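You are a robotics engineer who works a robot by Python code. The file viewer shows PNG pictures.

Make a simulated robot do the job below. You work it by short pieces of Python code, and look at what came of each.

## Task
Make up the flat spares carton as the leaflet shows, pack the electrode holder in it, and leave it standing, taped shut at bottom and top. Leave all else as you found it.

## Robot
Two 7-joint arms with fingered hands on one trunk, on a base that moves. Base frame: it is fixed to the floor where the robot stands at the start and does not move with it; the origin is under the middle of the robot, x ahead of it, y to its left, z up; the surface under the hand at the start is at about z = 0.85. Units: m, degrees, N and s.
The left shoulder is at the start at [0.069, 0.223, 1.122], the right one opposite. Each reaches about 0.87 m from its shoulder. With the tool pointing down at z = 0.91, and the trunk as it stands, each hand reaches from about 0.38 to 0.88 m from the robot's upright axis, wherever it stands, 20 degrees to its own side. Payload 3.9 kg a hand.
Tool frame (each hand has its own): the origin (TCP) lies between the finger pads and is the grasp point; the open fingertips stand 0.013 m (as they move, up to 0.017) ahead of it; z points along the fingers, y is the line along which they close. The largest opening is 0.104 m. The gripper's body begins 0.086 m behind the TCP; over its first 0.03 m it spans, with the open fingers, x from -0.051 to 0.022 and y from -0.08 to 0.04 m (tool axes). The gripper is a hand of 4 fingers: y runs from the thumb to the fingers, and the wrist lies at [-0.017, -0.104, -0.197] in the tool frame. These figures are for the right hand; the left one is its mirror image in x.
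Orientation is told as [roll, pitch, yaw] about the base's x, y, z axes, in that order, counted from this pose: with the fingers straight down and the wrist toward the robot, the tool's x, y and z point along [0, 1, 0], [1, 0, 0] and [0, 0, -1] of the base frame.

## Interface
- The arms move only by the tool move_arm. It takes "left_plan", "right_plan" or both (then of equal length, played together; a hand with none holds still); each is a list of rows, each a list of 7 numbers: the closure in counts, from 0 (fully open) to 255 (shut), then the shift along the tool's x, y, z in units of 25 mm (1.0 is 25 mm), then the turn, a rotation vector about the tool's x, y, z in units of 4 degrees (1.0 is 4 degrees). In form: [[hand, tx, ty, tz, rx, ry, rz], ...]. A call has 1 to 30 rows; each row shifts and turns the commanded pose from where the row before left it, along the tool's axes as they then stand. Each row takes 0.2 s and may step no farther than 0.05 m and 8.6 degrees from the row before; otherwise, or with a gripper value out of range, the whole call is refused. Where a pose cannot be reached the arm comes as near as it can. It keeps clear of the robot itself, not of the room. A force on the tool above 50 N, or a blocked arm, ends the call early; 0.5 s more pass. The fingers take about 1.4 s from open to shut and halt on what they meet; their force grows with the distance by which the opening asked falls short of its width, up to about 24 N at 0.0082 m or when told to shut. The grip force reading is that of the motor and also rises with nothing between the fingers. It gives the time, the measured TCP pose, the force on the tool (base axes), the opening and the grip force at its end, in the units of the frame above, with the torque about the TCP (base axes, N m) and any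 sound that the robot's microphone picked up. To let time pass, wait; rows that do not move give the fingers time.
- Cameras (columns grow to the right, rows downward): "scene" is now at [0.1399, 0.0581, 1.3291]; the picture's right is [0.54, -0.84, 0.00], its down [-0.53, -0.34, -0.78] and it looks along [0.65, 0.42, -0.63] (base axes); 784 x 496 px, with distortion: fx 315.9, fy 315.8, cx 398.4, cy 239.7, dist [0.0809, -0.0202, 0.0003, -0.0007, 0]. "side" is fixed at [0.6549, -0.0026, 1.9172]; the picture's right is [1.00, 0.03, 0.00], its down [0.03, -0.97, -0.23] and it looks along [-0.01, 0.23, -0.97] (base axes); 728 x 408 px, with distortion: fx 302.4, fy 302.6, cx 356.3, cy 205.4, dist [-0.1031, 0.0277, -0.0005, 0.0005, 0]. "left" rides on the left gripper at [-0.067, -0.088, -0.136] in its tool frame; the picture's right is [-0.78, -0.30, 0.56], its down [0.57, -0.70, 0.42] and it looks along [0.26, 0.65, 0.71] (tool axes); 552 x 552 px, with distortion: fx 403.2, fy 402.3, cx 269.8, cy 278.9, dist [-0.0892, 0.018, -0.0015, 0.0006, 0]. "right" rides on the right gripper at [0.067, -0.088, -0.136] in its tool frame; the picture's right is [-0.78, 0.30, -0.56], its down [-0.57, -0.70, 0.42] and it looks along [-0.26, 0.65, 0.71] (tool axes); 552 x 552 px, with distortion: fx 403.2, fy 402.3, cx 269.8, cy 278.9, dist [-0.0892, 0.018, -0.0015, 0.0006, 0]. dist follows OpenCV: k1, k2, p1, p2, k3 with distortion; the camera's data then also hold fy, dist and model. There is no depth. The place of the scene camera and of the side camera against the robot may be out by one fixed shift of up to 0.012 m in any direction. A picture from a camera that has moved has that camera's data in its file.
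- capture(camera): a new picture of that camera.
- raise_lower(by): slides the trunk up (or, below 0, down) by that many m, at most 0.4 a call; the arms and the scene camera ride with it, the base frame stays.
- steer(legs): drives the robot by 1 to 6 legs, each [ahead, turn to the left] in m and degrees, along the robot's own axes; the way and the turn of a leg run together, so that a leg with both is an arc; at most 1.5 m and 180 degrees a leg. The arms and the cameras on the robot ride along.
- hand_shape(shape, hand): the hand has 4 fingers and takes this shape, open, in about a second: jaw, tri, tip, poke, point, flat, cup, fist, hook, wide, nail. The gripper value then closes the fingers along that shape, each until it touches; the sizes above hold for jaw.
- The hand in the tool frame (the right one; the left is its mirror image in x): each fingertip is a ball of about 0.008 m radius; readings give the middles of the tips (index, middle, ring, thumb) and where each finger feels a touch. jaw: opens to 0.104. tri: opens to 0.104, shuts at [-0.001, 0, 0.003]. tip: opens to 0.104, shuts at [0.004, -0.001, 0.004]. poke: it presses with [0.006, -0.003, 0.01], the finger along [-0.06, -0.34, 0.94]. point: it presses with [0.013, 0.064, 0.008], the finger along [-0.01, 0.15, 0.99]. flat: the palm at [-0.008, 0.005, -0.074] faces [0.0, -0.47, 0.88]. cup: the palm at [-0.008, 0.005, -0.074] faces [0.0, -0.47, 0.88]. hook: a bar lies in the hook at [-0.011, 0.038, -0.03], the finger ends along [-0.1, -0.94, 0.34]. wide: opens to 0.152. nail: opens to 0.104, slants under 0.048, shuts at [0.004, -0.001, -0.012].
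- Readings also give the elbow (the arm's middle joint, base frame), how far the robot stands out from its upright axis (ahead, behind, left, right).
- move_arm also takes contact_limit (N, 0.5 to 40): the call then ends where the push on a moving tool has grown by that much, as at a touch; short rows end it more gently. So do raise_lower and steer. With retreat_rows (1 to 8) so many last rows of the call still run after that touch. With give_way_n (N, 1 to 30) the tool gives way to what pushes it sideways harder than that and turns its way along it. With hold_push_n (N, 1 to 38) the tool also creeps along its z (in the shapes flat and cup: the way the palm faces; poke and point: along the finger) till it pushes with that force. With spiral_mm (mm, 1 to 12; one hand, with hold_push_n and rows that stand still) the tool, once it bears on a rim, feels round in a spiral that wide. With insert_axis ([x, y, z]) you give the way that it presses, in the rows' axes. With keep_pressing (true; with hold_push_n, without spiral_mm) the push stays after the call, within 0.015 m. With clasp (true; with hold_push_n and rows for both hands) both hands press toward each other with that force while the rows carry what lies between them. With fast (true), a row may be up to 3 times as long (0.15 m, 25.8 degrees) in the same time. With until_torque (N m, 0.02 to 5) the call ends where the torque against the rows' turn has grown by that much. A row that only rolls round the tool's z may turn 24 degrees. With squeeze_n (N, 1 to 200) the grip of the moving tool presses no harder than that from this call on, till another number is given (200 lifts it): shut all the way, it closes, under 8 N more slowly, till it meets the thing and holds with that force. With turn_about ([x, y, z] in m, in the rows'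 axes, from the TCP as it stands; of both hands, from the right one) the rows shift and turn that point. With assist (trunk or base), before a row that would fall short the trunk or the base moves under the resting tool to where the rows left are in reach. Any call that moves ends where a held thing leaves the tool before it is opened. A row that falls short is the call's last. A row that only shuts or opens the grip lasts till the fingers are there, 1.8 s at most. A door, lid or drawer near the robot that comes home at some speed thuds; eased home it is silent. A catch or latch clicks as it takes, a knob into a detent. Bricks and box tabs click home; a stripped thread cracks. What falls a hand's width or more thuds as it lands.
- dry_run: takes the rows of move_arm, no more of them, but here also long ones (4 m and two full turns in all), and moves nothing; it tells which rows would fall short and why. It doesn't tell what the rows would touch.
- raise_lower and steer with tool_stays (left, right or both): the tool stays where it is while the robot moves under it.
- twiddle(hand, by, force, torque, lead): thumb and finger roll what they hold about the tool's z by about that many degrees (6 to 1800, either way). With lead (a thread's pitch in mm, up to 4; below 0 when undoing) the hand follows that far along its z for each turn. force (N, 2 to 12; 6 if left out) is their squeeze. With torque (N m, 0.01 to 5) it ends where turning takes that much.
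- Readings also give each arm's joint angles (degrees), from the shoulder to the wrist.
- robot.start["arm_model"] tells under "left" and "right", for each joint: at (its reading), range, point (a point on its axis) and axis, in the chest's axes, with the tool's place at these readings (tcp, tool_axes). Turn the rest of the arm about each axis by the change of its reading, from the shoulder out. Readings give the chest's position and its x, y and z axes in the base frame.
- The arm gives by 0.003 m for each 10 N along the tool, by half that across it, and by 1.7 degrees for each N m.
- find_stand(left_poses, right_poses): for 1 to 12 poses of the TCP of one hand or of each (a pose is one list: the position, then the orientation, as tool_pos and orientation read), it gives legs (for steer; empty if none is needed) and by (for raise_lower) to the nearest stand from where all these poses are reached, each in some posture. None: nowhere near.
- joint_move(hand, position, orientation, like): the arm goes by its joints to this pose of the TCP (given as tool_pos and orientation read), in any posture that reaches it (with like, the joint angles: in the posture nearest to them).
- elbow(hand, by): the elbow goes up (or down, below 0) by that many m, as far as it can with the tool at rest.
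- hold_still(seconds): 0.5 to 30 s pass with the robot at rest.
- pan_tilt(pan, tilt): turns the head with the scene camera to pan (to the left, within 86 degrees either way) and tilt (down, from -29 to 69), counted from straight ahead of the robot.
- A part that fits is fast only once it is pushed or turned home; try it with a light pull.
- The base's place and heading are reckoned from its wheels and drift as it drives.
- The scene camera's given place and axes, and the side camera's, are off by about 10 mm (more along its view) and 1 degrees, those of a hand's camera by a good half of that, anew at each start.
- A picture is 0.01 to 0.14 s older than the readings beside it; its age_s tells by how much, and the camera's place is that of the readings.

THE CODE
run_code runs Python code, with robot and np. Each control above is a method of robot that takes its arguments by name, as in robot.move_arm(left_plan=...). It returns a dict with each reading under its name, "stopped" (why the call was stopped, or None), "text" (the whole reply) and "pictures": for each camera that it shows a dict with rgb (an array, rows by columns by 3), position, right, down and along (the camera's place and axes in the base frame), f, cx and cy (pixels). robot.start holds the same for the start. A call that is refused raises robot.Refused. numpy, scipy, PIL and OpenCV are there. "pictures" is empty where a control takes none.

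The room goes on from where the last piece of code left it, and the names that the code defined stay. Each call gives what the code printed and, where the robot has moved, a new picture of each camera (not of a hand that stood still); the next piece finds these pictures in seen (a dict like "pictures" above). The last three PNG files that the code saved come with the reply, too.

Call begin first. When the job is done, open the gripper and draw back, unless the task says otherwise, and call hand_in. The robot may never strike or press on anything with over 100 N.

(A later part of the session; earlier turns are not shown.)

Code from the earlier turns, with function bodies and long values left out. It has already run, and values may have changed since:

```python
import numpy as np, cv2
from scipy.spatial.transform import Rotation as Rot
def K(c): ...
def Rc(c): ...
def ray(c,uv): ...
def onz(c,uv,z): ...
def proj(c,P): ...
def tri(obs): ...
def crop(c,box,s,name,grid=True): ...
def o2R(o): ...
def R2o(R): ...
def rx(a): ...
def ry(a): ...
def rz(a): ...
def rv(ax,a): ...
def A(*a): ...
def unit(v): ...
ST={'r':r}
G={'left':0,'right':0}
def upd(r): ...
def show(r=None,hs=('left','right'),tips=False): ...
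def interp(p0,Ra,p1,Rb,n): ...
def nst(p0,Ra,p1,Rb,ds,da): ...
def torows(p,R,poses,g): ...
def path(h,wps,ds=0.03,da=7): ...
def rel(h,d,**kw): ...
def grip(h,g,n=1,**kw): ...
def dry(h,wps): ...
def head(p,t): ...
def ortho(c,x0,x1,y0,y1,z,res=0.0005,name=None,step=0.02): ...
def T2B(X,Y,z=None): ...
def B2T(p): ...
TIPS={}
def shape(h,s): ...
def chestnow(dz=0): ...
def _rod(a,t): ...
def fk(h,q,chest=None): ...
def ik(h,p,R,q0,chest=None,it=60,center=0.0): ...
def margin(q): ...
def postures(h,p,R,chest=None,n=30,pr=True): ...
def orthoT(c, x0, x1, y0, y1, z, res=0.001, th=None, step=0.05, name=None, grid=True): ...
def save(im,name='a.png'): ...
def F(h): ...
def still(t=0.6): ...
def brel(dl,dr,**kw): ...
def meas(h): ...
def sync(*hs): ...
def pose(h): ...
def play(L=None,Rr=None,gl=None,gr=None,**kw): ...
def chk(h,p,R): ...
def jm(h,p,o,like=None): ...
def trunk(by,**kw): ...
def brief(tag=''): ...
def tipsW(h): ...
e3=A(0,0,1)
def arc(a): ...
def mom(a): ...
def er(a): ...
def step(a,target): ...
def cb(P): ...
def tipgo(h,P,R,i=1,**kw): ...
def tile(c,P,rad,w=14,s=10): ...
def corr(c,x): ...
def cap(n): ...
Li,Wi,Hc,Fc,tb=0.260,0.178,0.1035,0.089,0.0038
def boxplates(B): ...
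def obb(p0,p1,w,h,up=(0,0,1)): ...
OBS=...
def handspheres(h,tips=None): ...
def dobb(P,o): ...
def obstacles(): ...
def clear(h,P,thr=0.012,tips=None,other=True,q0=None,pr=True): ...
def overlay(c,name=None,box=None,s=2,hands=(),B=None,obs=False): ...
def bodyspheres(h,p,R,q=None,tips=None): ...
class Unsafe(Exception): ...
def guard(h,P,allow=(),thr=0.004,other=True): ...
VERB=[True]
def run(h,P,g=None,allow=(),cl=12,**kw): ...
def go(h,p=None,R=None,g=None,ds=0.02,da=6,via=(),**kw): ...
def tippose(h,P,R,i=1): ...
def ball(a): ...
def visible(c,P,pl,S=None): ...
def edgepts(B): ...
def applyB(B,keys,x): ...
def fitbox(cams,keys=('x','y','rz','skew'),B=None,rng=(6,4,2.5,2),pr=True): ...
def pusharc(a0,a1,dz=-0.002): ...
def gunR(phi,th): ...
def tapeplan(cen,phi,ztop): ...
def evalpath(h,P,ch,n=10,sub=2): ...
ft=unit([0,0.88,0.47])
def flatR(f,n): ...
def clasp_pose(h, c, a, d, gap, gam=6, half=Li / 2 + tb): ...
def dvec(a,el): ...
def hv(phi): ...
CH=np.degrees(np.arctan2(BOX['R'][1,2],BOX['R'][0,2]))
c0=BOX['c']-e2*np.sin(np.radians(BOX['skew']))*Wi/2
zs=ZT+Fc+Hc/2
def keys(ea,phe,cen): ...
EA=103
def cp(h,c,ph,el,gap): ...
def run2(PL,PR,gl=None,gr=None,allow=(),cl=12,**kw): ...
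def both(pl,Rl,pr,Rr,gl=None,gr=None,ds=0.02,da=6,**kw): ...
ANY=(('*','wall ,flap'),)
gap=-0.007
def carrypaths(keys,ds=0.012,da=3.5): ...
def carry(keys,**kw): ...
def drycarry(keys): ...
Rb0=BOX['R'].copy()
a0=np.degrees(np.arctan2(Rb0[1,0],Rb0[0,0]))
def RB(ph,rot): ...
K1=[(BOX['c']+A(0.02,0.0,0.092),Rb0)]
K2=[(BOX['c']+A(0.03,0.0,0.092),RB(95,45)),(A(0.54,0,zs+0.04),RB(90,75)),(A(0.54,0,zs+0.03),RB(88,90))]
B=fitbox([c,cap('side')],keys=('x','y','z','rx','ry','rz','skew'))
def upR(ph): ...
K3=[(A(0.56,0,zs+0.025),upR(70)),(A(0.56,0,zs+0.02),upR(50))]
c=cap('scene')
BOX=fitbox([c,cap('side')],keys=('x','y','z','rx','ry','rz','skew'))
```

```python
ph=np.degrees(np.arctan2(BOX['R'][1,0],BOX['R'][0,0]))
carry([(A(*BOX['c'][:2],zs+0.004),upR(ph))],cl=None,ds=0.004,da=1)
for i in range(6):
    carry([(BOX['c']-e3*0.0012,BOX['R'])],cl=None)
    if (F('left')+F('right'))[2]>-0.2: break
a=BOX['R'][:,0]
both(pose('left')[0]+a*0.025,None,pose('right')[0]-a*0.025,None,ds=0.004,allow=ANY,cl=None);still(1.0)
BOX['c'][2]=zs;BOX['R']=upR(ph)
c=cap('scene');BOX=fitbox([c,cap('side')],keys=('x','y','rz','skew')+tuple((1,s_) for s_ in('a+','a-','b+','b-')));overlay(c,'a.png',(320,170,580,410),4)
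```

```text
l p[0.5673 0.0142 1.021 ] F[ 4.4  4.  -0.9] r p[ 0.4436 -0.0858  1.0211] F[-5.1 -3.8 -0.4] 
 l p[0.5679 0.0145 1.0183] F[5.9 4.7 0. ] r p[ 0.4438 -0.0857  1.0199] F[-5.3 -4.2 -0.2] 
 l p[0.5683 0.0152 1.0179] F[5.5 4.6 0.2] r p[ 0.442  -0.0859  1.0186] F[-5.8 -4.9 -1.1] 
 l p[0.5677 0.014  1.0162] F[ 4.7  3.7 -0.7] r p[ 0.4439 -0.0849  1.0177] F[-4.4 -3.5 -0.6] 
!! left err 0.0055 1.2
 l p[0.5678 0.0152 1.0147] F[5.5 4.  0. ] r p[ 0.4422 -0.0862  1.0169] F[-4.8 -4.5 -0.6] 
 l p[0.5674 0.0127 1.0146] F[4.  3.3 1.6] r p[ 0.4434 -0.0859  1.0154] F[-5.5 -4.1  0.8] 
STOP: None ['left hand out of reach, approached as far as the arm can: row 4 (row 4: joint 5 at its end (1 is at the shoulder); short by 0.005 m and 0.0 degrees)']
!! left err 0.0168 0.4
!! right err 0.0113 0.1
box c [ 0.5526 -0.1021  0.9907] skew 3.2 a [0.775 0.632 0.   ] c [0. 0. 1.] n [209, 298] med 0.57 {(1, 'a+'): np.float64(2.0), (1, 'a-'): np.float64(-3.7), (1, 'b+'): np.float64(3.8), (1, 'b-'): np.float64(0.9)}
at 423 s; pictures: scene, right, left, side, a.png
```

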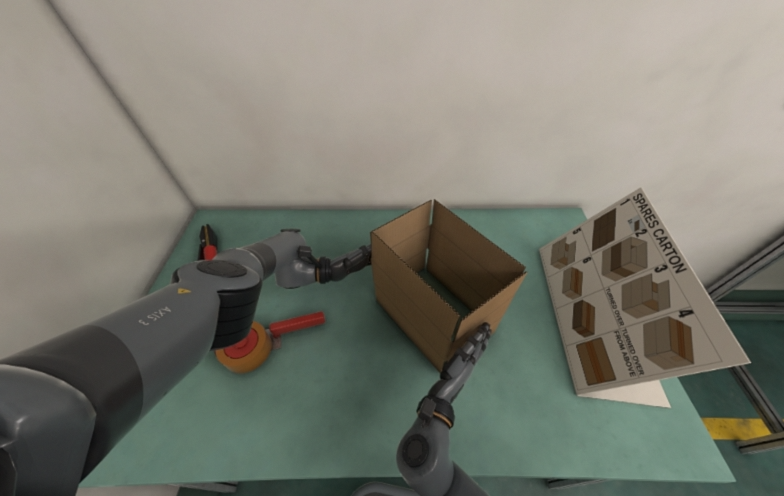

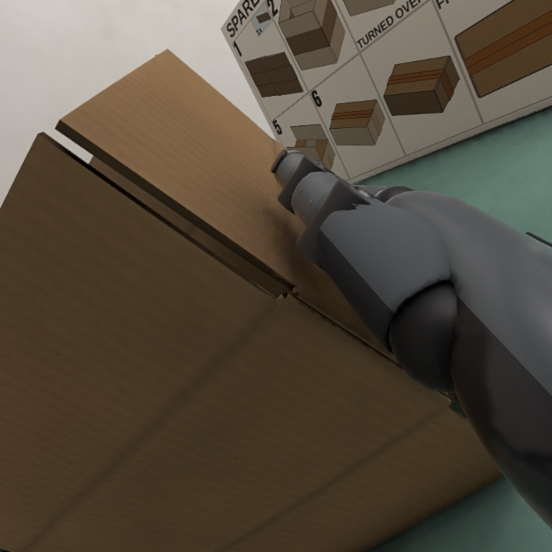

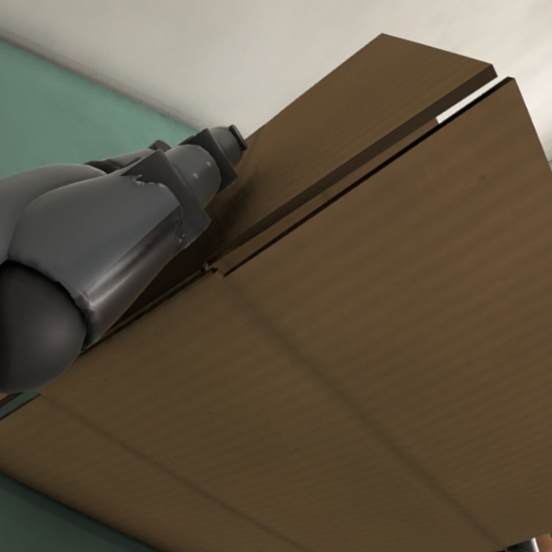

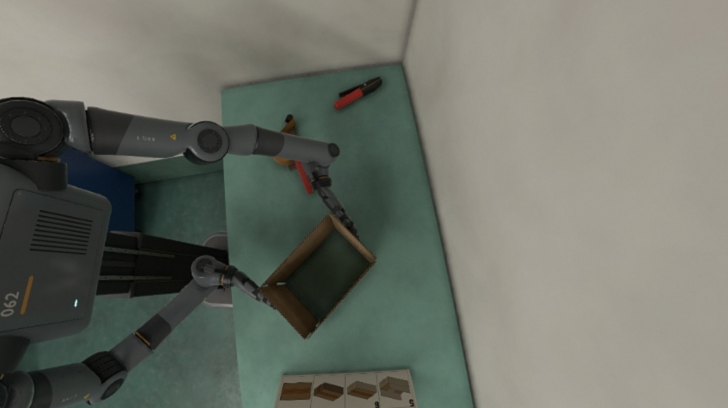

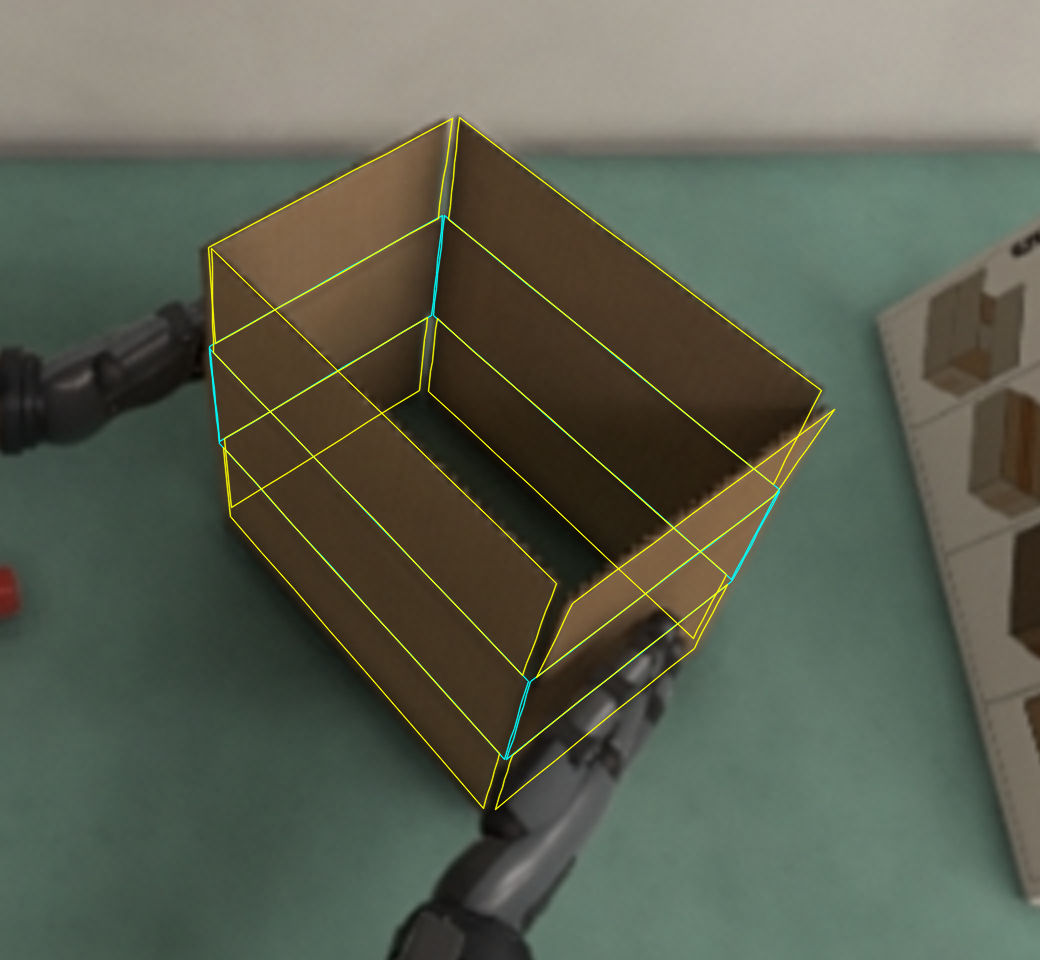

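```python
a=BOX['R'][:,0];b=BOX['R'][:,1]
go('left',pose('left')[0]+b*0.12+a*0.01+e3*0.06,None,allow=ANY,cl=6)
go('right',pose('right')[0]-a*0.03+b*0.02+e3*0.02,None,allow=ANY,cl=6);show()
for k in BOX['fl']: BOX['fl'][k]=0.0
def sidegeo(B,sd_):
    m,R,hs=boxplates(B)['wall '+sd_];return m,R[:,0],R[:,1]   # middle, along, outward
def flappt(B,e,sd_,ang,rho,off=0.0,stand=0.008):
    m,t_,n=sidegeo(B,sd_);z=B['R'][:,2]*e;an=np.radians(ang)
    d=z*np.cos(an)-n*np.sin(an);no=n*np.cos(an)+z*np.sin(an)
    return m-n*tb/2+z*Hc/2+d*rho+no*(tb+stand)+t_*off
def withfl(B,d): B2=dict(B);B2['fl']=dict(B['fl']);B2['fl'].update(d);return B2
def TP(h,s,g=0): return TIPS[s,g]*(A(1,1,1) if h=='right' else A(-1,1,1))
def search(h,tips,ti,pts,Bs,ch=None,n=1500,keep=40,top=4,seed=0,zmax=0.3,R_c=None,spread=60,extra={}):
    ch=ch or chestnow();rs=Rot.random(n,random_state=seed).as_matrix()
    if R_c is not None: rs=np.array([Rot.from_rotvec(v).as_matrix()@R_c for v in np.random.RandomState(seed).normal(size=(n,3))*np.radians(spread)/2])
    nm,S,r_=handspheres(h,tips);nm=np.array(nm);con=np.linalg.norm(S-tips[ti],axis=1)<0.001;near=np.linalg.norm(S-tips[ti],axis=1)<0.036
    need=np.where(con,-9,np.where(near,-0.001,np.where((nm=='finger')|(nm=='tip')|(nm=='thumb'),0.003,0.012)))
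    obs=[list({**OBS,**extra,**boxplates(B)}.values()) for B in Bs];cand=[]
    sh=ch[0]+A(0.069,0.223 if h=='left' else -0.223,0);wi=list(nm).index('wrist')
    for R in rs:
        Q=(S-tips[ti])@R.T
        d=[np.linalg.norm(p+Q[wi]-sh) for p in pts]
        if max(d)>0.61 or min(d)<0.28: continue
        m=9
        for p,ob in zip(pts,obs):
            m=min(m,min((dobb(p+Q,o)-r_-need).min() for o in ob))
            if m<0: break
        if m>=0: cand.append((np.mean([unit(p+Q[wi]-sh)@(R@A(0,0.602,0.7985)) for p in pts]),m,R))
    cand.sort(key=lambda x:-min(x[0],0.6)-20*min(x[1],0.002));out=[]
    for al,m,R in cand[:keep]:
        ev=evalpath(h,[(p-R@tips[ti],R) for p in (pts[0],pts[len(pts)//2],pts[-1])],ch,n=5,sub=1)
        if ev: out.append((ev[0],m,R,ev))
    out.sort(key=lambda x:-x[0]);print(h,'cands',len(cand))
    for mg,m,R,ev in out[:top]: print('  ',round(m,4),np.round(R2o(R)),'f',np.round(R@ft,2),'z',np.round(R[:,2],2),ev)
    return out
angs=(0,30,60,90,120);SR={}
for h,sd_ in (('left','a+'),('right','a-')):
    for s_,ti in (('flat',1),('poke',0)):
        print(s_);SR[h,s_]=search(h,TP(h,s_),ti,[flappt(BOX,1,sd_,x,0.065) for x in angs],[withfl(BOX,{(1,'a+'):x,(1,'a-'):x}) for x in angs],n=3000,keep=20)
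```

```text
t 431.3 stopped: None
  left [0.4725, 0.2067, 1.0755] [-87.0, 8.7, -19.2] F [0.1, 0.5, 0.2] T [-0.03, 0.03, 0.02] gap 0.096 gf 0.0 flat q [56.1, 59.2, -109.8, 60.9, -144.6, -70.9, -49.1]
  right [0.4077, -0.022, 1.0357] [85.7, 8.2, -63.9] F [0.1, -0.4, -0.1] T [0.01, -0.01, 0.01] gap 0.0 gf 0.1 flat q [-11.2, 18.1, -60.4, 83.4, -92.6, -67.8, -149.4]
   > right joints allow a turn about the tool's z of: [360.0, -80.0]
   > stops so far: 1, the hardest at 53 N
flat
left cands 0
poke
left cands 4
   0.0047 [ 14.   6. -14.] f [ 0.83 -0.08 -0.55] z [-0.04  0.26 -0.96] (42, [54, 39, -66, 88, 33, -69, 47], [48, 31, -74, 85, 22, -67, 57], 0.33, 0.52)
   0.0012 [ 2.  3. 25.] f [ 0.77  0.38 -0.51] z [-0.06  0.01 -1.  ] (41, [85, 41, -98, 72, -117, 61, -93], [82, 29, -105, 70, -122, 60, -78], 0.28, 0.51)
   0.0046 [12. -4. 14.] f [ 0.86  0.32 -0.39] z [ 0.02  0.22 -0.97] (35, [90, 36, -105, 74, -123, 63, -95], [86, 23, -111, 70, -127, 63, -81], 0.25, 0.49)
   0.0039 [16. -3. 15.] f [ 0.84  0.36 -0.4 ] z [-0.02  0.29 -0.96] (25, [33, 4, -31, 75, -20, -85, 47], [29, 4, -46, 71, -19, -83, 63], 0.21, 0.5)
flat
right cands 8
   0.0028 [  20.   70. -116.] f [ 0.2   0.03 -0.98] z [ 0.7   0.64 -0.32] (31, [43, 69, -53, 123, -122, 56, 19], [54, 53, -71, 103, -131, 47, 24], 0.42, 0.42)
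   0.0006 [  20.   77. -124.] f [ 0.26  0.1  -0.96] z [ 0.79  0.57 -0.22] (21, [32, 69, -43, 128, -131, 55, 27], [43, 54, -62, 108, -142, 48, 32], 0.43, 0.4)
   0.0006 [10. 26. 49.] f [ 0.33  0.5  -0.8 ] z [-0.41 -0.22 -0.89] (21, [32, 74, -49, 134, 74, -73, 19], [42, 56, -66, 114, 65, -66, 19], 0.45, 0.46)
   0.0042 [ 4. 17. 49.] f [ 0.44  0.55 -0.71] z [-0.25 -0.17 -0.95] (16, [14, 71, -38, 138, 60, -69, 14], [27, 55, -57, 118, 50, -63, 16], 0.45, 0.43)
poke
right cands 2
   0.0009 [-15.   4. 180.] f [-0.85  0.12 -0.52] z [ 0.07  0.26 -0.96] (28, [70, 50, -88, 77, -61, 85, 28], [67, 26, -91, 43, -60, 85, 17], 0.3, 0.6)
   0.0039 [ -4.   2. -80.] f [ 0.12 -0.86 -0.5 ] z [-0.07  0.02 -1.  ] (26, [94, 37, -110, 93, -95, 88, -27], [83, 18, -108, 64, -98, 85, -35], 0.23, 0.48)
at 431 s; pictures: scene, right, left, side
```

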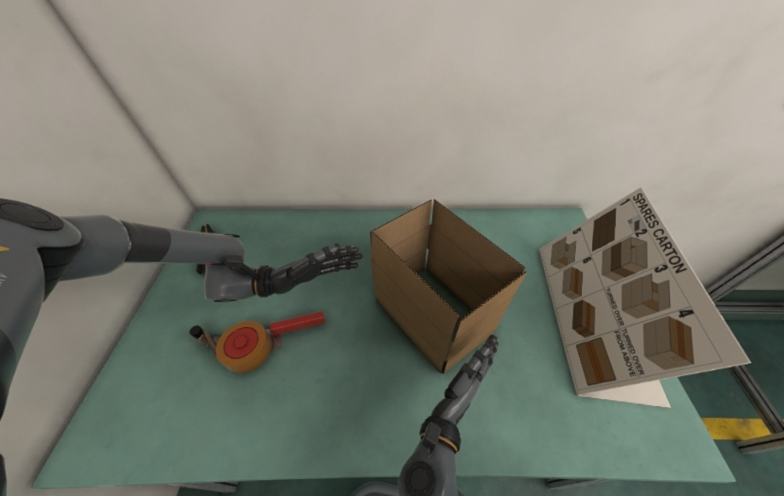

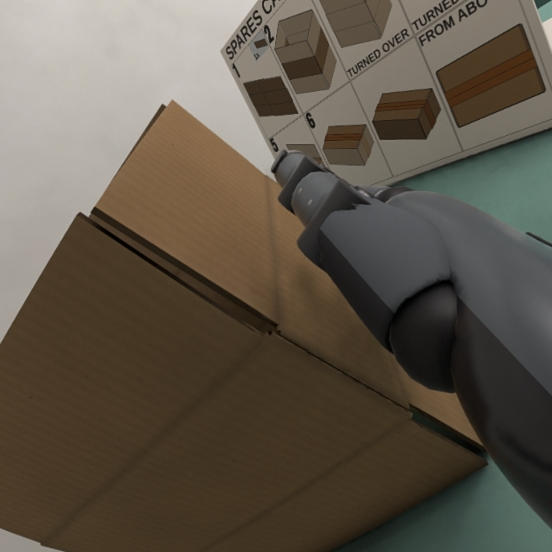

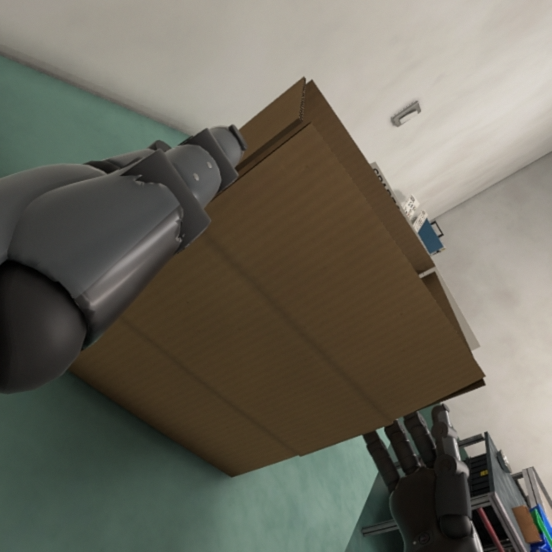

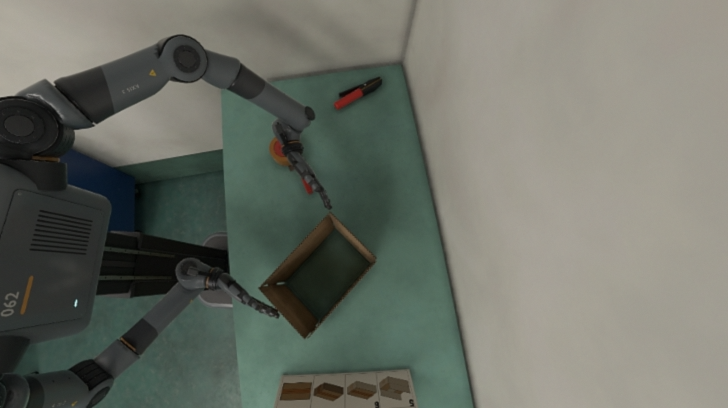

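```python
go('left',pose('left')[0]+e3*0.2+A(-0.02,0.05,0),None,cl=None)
go('right',pose('right')[0]+A(-0.01,-0.07,0.10),None,cl=6)
go('right',pose('right')[0]+A(0.05,-0.10,0.14),None,cl=6)
show()
shape('left','poke');still()
RL=o2R([14,6,-14]);RR=o2R([5,24,55])
def tp(h,P,R,ti): return np.array(P)-R@np.array(ST['r'][h+'_fingertips'][ti]),R
pl=tp('left',flappt(BOX,1,'a+',0,0.065,stand=0.035)+e3*0.17,RL,0)
pr=tp('right',flappt(BOX,1,'a-',0,0.065,stand=0.035)+A(0.03,-0.06,0.17),RR,1)
print(pl[0],pr[0]);postures('left',*pl);_=postures('right',*pr)
```

```text
t 446.9 stopped: None
  left [0.4519, 0.2548, 1.2749] [-87.0, 8.7, -19.2] F [0.7, 0.5, 0.9] T [-0.02, 0.02, 0.02] gap 0.096 gf 0.0 flat q [82.8, 93.5, -117.3, 94.1, -154.7, -66.0, -33.2]
  right [0.4479, -0.1912, 1.2779] [85.6, 8.2, -63.9] F [0.6, 0.9, -0.6] T [-0.02, -0.02, 0.01] gap 0.0 gf 0.0 flat q [-18.5, 56.9, -40.0, 139.0, -58.5, -64.4, -173.1]
   > right joints allow a turn about the tool's z of: [10.0, -40.0]
   > stops so far: 1, the hardest at 53 N
[0.6747 0.1304 1.2828] [ 0.4116 -0.2662  1.3038]
   [ 81.  54. -76.  96.  60. -71.  46.] m44 elbow [0.34 0.37 1.49]
   [ 61.  41. -48.  93.  43. -87.  34.] m28 elbow [0.34 0.35 1.39]
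   [  96.   53.  -92.   75.  -99.   60. -152.] m20 elbow [0.34 0.35 1.55]
   [ 48.  10. -17.  86.   8. -98.   9.] m17 elbow [0.32 0.23 1.29]
   [ 54. -23.  35.  91. 146.  92. 142.] m0 elbow [0.29 0.09 1.31]
   [ 81. 101. -82. 114. -66.  71. 154.] m18 elbow [ 0.15 -0.49  1.56]
   [-31. 124.  38. 127. 124. -62. -12.] m17 elbow [ 0.13 -0.46  1.62]
   [ 53.  98. -50. 113. -69.  76. 156.] m16 elbow [ 0.15 -0.5   1.53]
   [-22. 133.  12. 111. -41.  56. 140.] m14 elbow [ 0.14 -0.44  1.65]
   [ 33.  95. -21. 133. 107. -80.  -2.] m11 elbow [ 0.14 -0.5   1.51]
   [ 72. 103. -64. 134. 112. -71.  -5.] m10 elbow [ 0.14 -0.49  1.56]
at 448 s; pictures: scene, right, left, side
```

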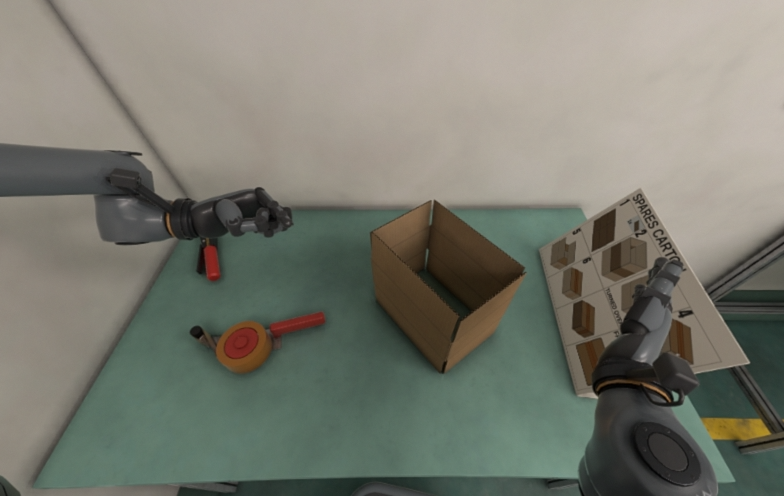

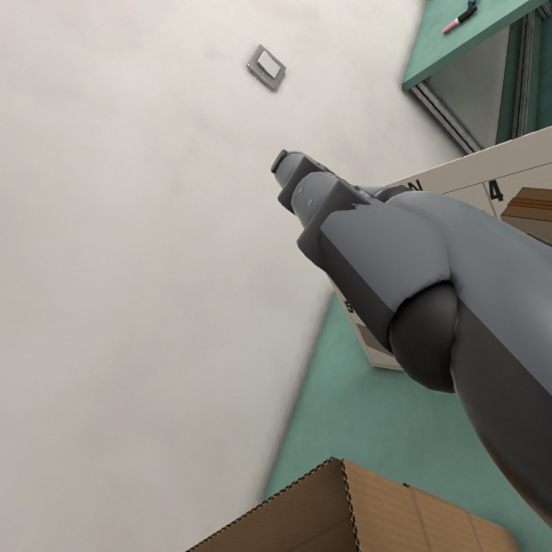

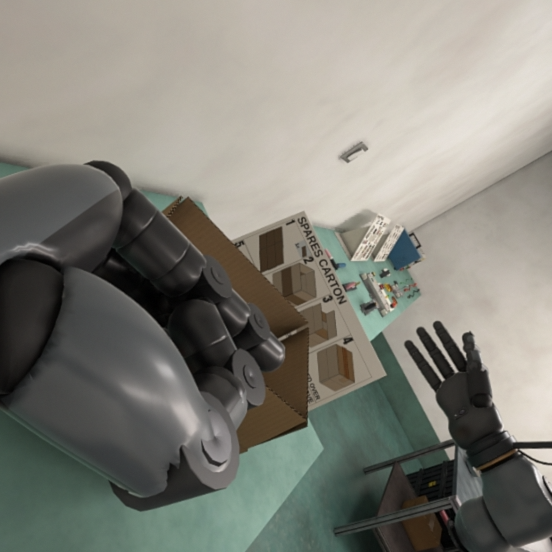

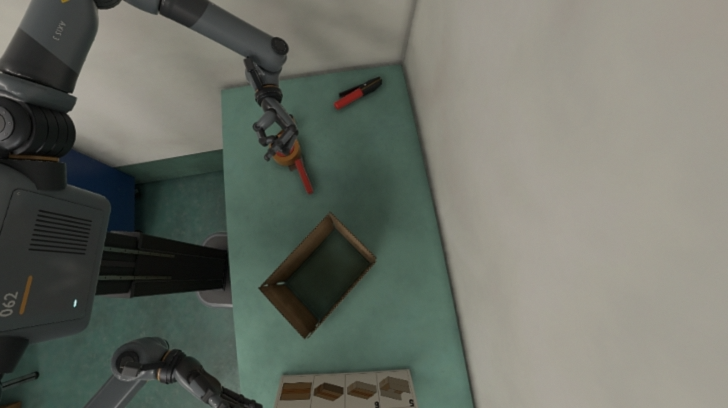

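```python
jm('left',[0.58,0.24,1.30],RL,[60,60,-55,110,55,-75,46])
jm('right',[0.47,-0.22,1.32],RR,[50,85,-45,130,95,-80,5]);show()
VERB[0]=True
pl=tp('left',flappt(BOX,1,'a+',0,0.065,stand=0.03),RL,0)
pr=tp('right',flappt(BOX,1,'a-',0,0.065,stand=0.03),RR,1)
both(pl[0]+e3*0.07,RL,pr[0]+e3*0.07,RR,cl=None)
both(*pl,*pr,cl=4);still();brief();show()
```

```text
t 457.7 stopped: None
  left [0.5809, 0.2406, 1.3008] [14.3, 6.1, -14.2] F [0.3, 0.1, -0.2] T [0.02, -0.02, 0.01] gap 0.0001 gf 0.0 poke q [50.3, 72.2, -43.2, 121.3, 56.9, -81.9, 37.8]
  right [0.471, -0.2212, 1.3203] [5.2, 24.2, 54.9] F [-0.2, -0.3, 0.0] T [-0.01, 0.03, 0.0] gap 0.0 gf 0.1 flat q [58.0, 81.0, -41.4, 122.2, 103.0, -86.5, 3.1]
   > stops so far: 1, the hardest at 53 N
 l p[0.6846 0.006  1.1118] F[-0.1  0.   0. ] r p[ 0.3423 -0.27    1.1333] F[ 0.1 -0.1 -0. ] 
t 464.0 stopped: None
  left [0.6725, 0.1283, 1.1118] [13.8, 6.1, -13.8] F [0.0, 0.3, 0.4] T [-0.02, 0.02, 0.01] gap 0.0001 gf 0.0 poke q [54.0, 39.2, -64.2, 85.6, 35.0, -67.6, 43.1]
  right [0.3851, -0.2044, 1.1333] [4.8, 23.7, 54.9] F [-0.4, 0.1, -0.3] T [-0.02, -0.01, 0.0] gap 0.0 gf 0.0 flat q [34.6, 82.8, -54.1, 138.0, 73.7, -64.8, 11.0]
   > left_mean force: [-0.09, 0.02, 0.03]
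   > right_mean force: [0.15, -0.05, -0.01]
   > stops so far: 1, the hardest at 53 N
at 464 s; pictures: scene, right, left, side
```

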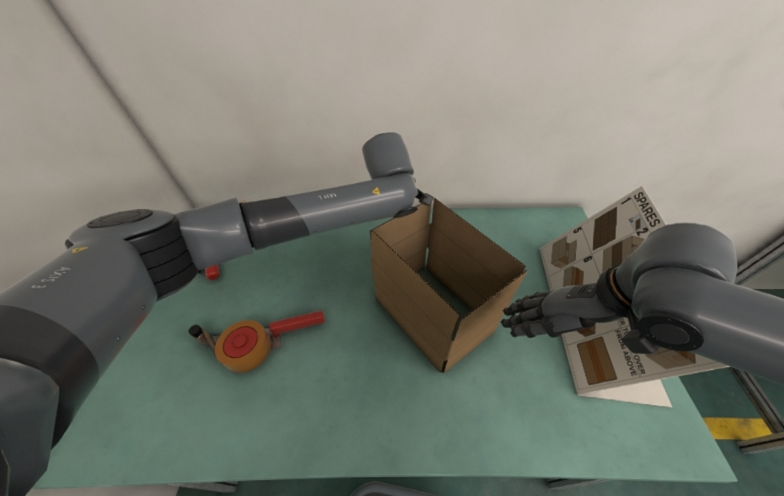

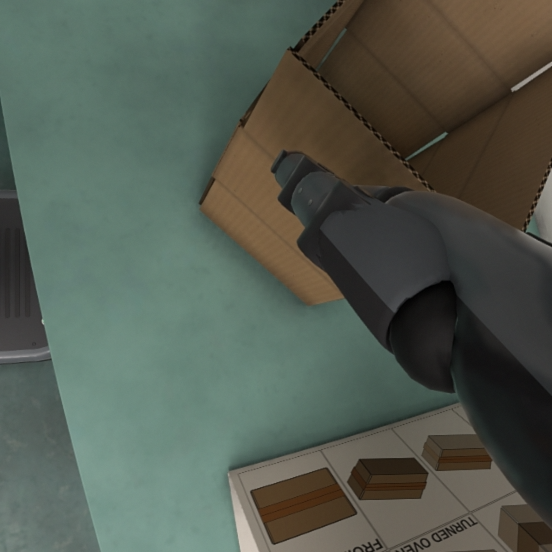

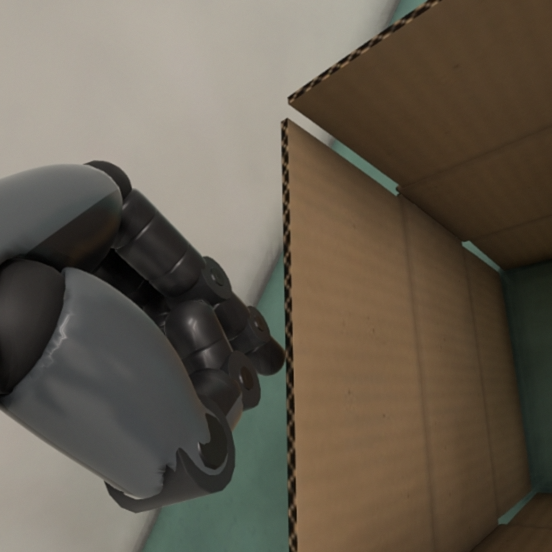

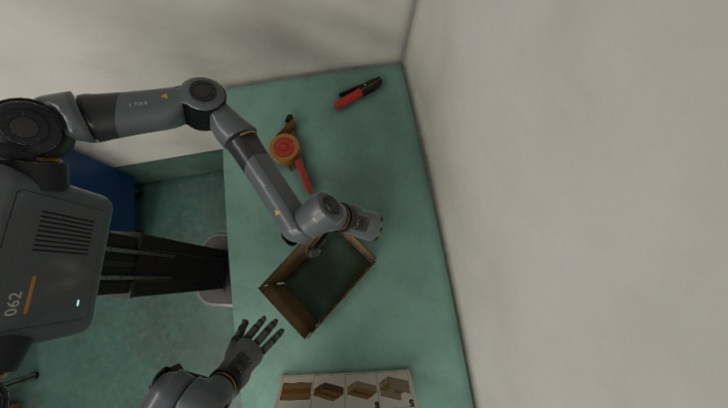

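```python
def foldpaths(sides,a0,a1,rho=0.065,offs=(0,0),step=5,stand=0.008):
    an=np.linspace(a0,a1,int(np.ceil(abs(a1-a0)/step))+1)
    return [[tp(h,flappt(BOX,1,sd_,x,rho,off=o,stand=stand),R,ti) for x in an] for (h,sd_,R,ti),o in zip(sides,offs)]
def fold(sides,a0,a1,cl=6,**kw):
    PL,PR=foldpaths(sides,a0,a1,**kw)
    n=max(nst(*pose('left'),*PL[0],0.008,5),nst(*pose('right'),*PR[0],0.008,5))
    PL=interp(*pose('left'),*PL[0],n)+PL[1:];PR=interp(*pose('right'),*PR[0],n)+PR[1:]
    for s_ in sides: BOX['fl'][1,s_[1]]=max(a0,a1)
    r=run2(PL,PR,allow=(('*',','.join('flap+1 '+s_[1] for s_ in sides)),('tip,finger','flap+1,wall ')),cl=cl);still()
    for s_ in sides: BOX['fl'][1,s_[1]]=a1
    print(a1,'F',[np.round(F(h)@BOX['R'],1) for h in('left','right')],r['stopped']);return r
SS=[('left','a+',RL,0),('right','a-',RR,1)]
for a0_,a1_ in ((0,25),(25,50),(50,75)):
    if fold(SS,a0_,a1_)['stopped']: break
c=cap('scene');B=fitbox([c,cap('side')],keys=('x','y','rz','skew')+tuple((1,s_) for s_ in('a+','a-','b+','b-')));overlay(cap('side'),'a.png',(230,190,400,350),6,B=B)
```

```text
near left {('finger', 'flap+1 a+'): (0.008, 7)}
STOP: stopped in row 6 (left hand): the force on the tool changed by as much as was asked; the commanded pose now lies on the row's line, as far along as the tool got []
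!! left err 0.0252 0.6
!! right err 0.0231 0.3
25 F [array([ 4.5, -0.2, -0.4]), array([-4.4, -0.1, -0.4])] stopped in row 6 (left hand): the force on the tool changed by as much as was asked; the commanded pose now lies on the row's line, as far along as the tool got
box c [ 0.5532 -0.102   0.9907] skew 2.3 a [0.764 0.646 0.   ] c [0. 0. 1.] n [162, 168] med 0.60 {(1, 'a+'): np.float64(23.8), (1, 'a-'): np.float64(16.9), (1, 'b+'): np.float64(1.6), (1, 'b-'): np.float64(1.5)}
at 467 s; pictures: scene, right, left, side, a.png
```

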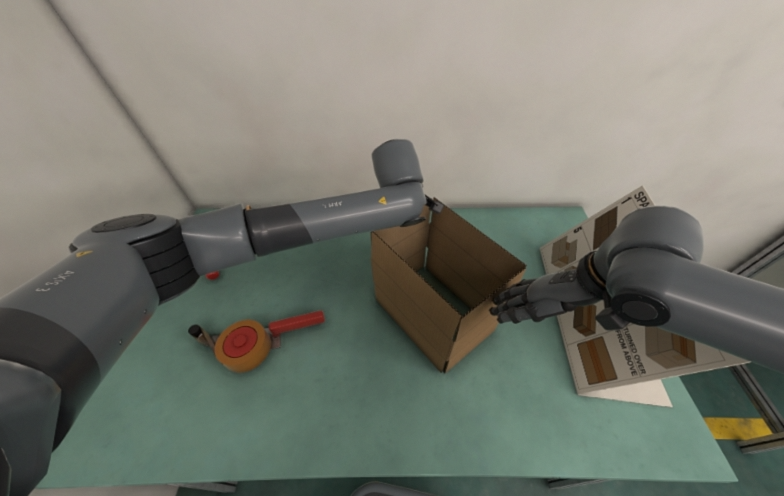

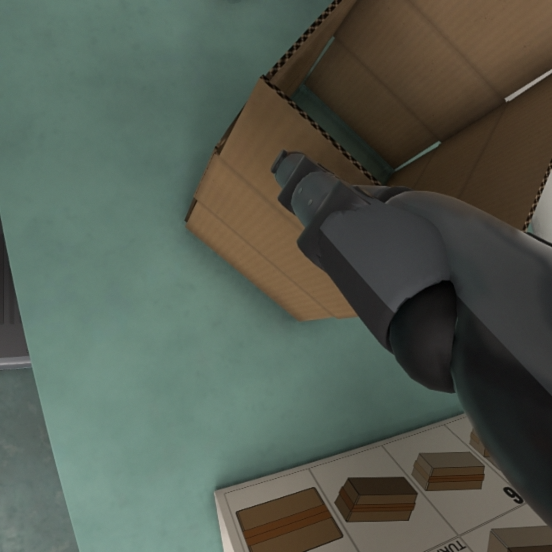

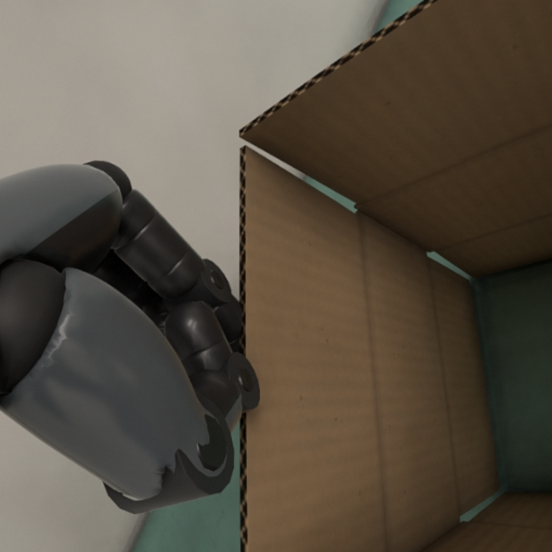

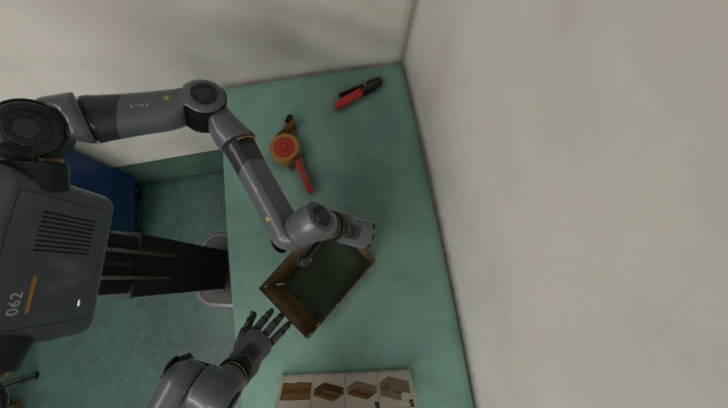

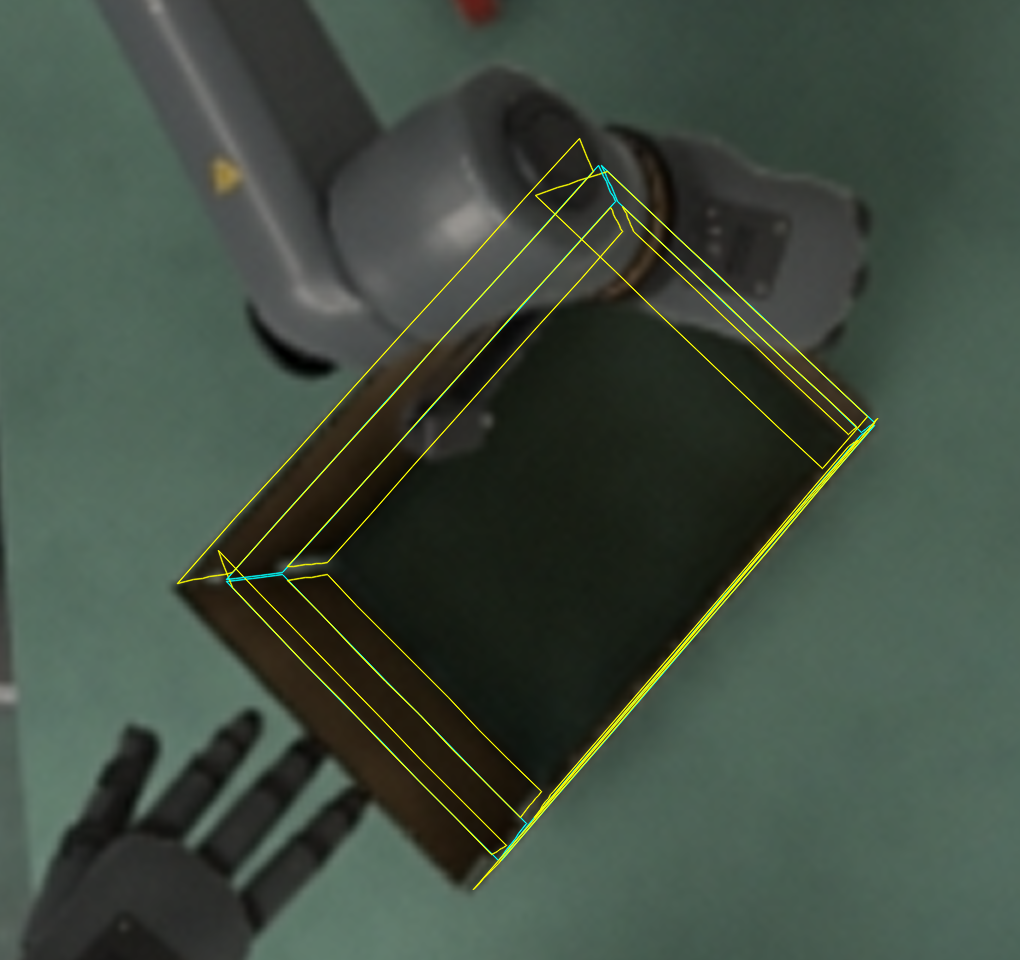

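```python
rc=cap('right');lc=cap('left');c=cap('scene')
crop(rc,(190,0,380,170),5,'a.png');crop(c,(350,190,540,380),5,'b.png');crop(lc,(220,60,400,240),4,'c.png')
show(tips=True)
```

```text
t 467.2 stopped: None
  left [0.6552, 0.1084, 1.1137] [14.0, 5.9, -13.4] F [3.2, 3.7, -0.8] T [-0.03, 0.04, 0.0] gap 0.0001 gf 0.0 poke q [53.1, 38.7, -64.4, 89.4, 32.7, -70.9, 46.3]
    tips [[-0.0069, -0.0005, 0.0021], [0.0115, -0.0029, -0.0463], [0.0297, -0.0077, -0.0542], [-0.0083, -0.0047, -0.0402]]
  right [0.4052, -0.1836, 1.134] [4.9, 24.4, 54.8] F [-3.4, -3.5, -0.9] T [-0.17, 0.14, -0.06] gap 0.0 gf 0.0 flat q [38.3, 76.5, -55.3, 134.3, 73.1, -68.9, 12.7]
    tips [[0.0164, 0.092, -0.0197], [-0.0106, 0.1037, -0.0178], [-0.0389, 0.0964, -0.0239], [0.0431, 0.056, -0.0468]]
   > left_mean force: [3.07, 3.28, -0.41]
   > left_touch: [[-0.0139, 0.0029, -0.0184], -, -, -]
   > right_mean force: [-2.8, -3.41, -0.38]
   > right_touch: [-, [-0.0159, 0.1133, -0.0164], -, -]
   > stops so far: 1, the hardest at 53 N
at 467 s; pictures: a.png, b.png, c.png
```

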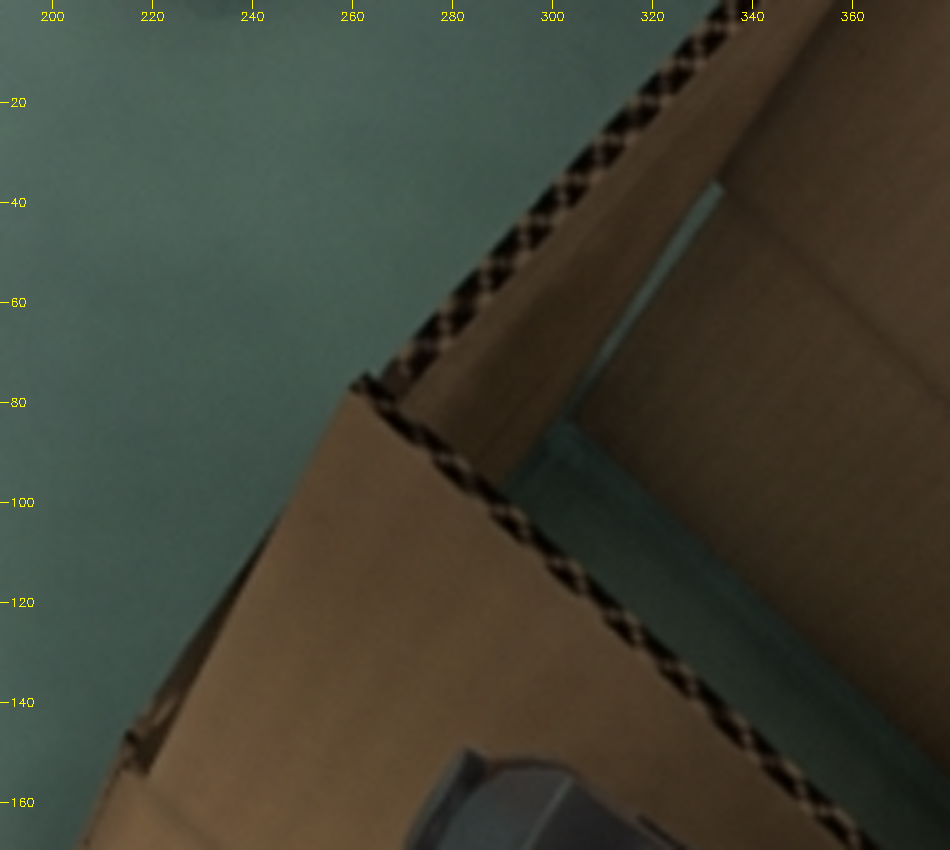

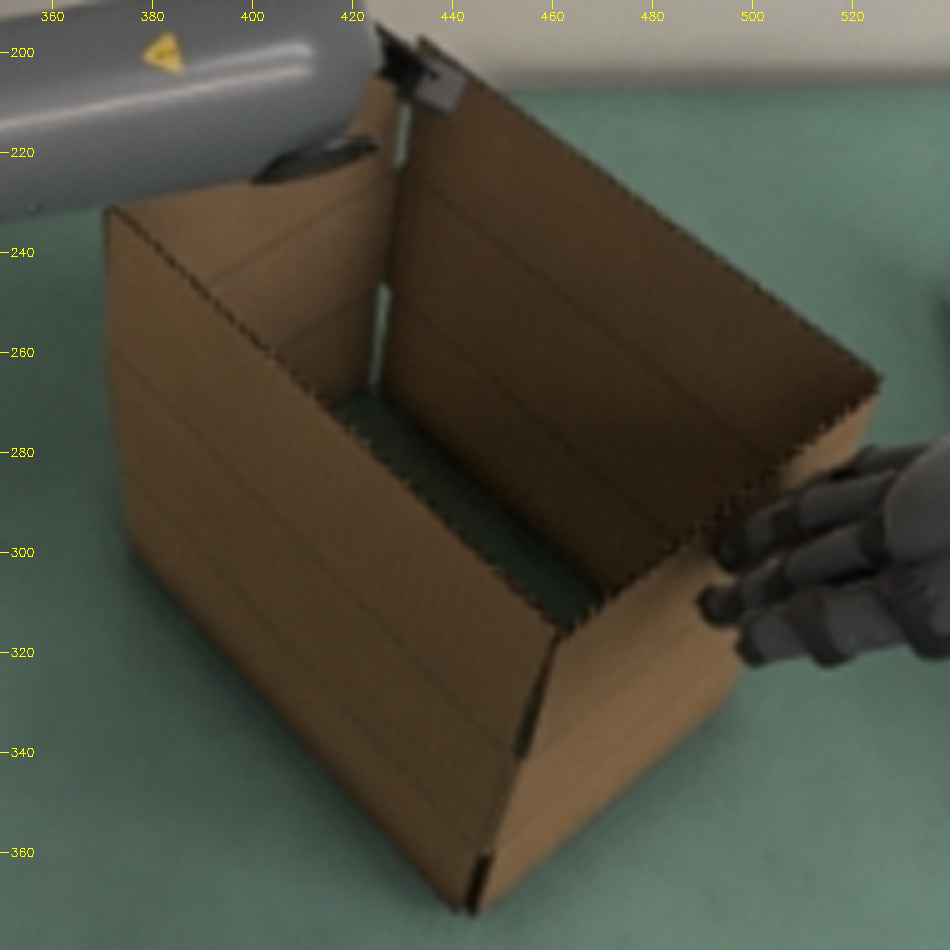

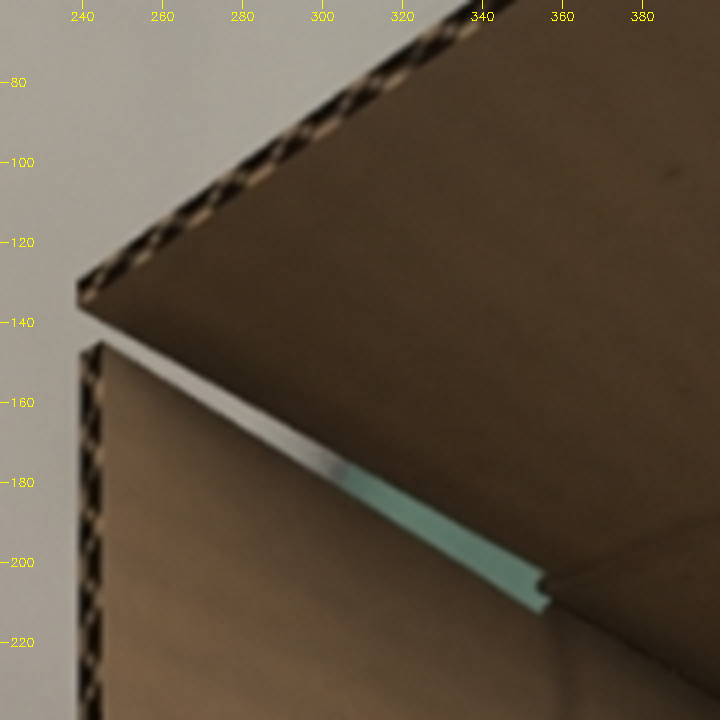

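```python
for k in BOX['fl']: BOX['fl'][k]=0.0
a=BOX['R'][:,0];b=BOX['R'][:,1]
both(pose('left')[0]+a*0.015,None,pose('right')[0]-a*0.015,None,allow=ANY,cl=None,ds=0.005)
both(pose('left')[0]+e3*0.06,None,pose('right')[0]+e3*0.06,None,allow=ANY,cl=5)
BOX=fitbox([cap('scene'),cap('side')])
IN=-(tb+0.008)
SL=[('left','b+',RL,0),('right','b-',RR,2)]
pl=tp('left',flappt(BOX,1,'b+',0,0.074,off=0.03,stand=IN-0.018),RL,0)
pr=tp('right',flappt(BOX,1,'b-',0,0.078,off=-0.01,stand=IN-0.018),RR,2)
both(pl[0]+e3*0.05,RL,pr[0]+e3*0.05,RR,cl=5)
both(*pl,*pr,cl=4);still();brief();show()
```

```text
near left {('finger', 'flap+1 a+'): (0.006, 0)}
  near right {('finger', 'flap+1 a-'): (0.002, 0)}
box c [ 0.5554 -0.1029  0.9907] skew 2.8 a [0.764 0.645 0.   ] c [0. 0. 1.] n [200, 186] med 0.75 {}
 l p[ 0.5438 -0.0275  1.1192] F[-0.2 -0.1  0.1] r p[ 0.4879 -0.1955  1.1415] F[ 0.  -0.2 -0. ] 
t 480.7 stopped: None
  left [0.5399, 0.0702, 1.1192] [13.9, 5.9, -14.5] F [-1.2, 0.1, -1.6] T [0.02, -0.02, 0.03] gap 0.0001 gf 0.0 poke q [45.9, 43.0, -67.0, 113.2, 24.7, -83.1, 58.0]
  right [0.515, -0.1051, 1.1415] [5.3, 23.6, 55.5] F [0.3, -0.1, -0.7] T [0.0, 0.0, 0.02] gap 0.0 gf 0.0 flat q [53.1, 52.3, -59.1, 108.3, 74.2, -76.0, 9.3]
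   > left_mean force: [-0.22, -0.15, 0.09]
   > right_mean force: [0.06, -0.15, -0.03]
   > stops so far: 1, the hardest at 53 N
at 481 s; pictures: scene, right, left, side
```

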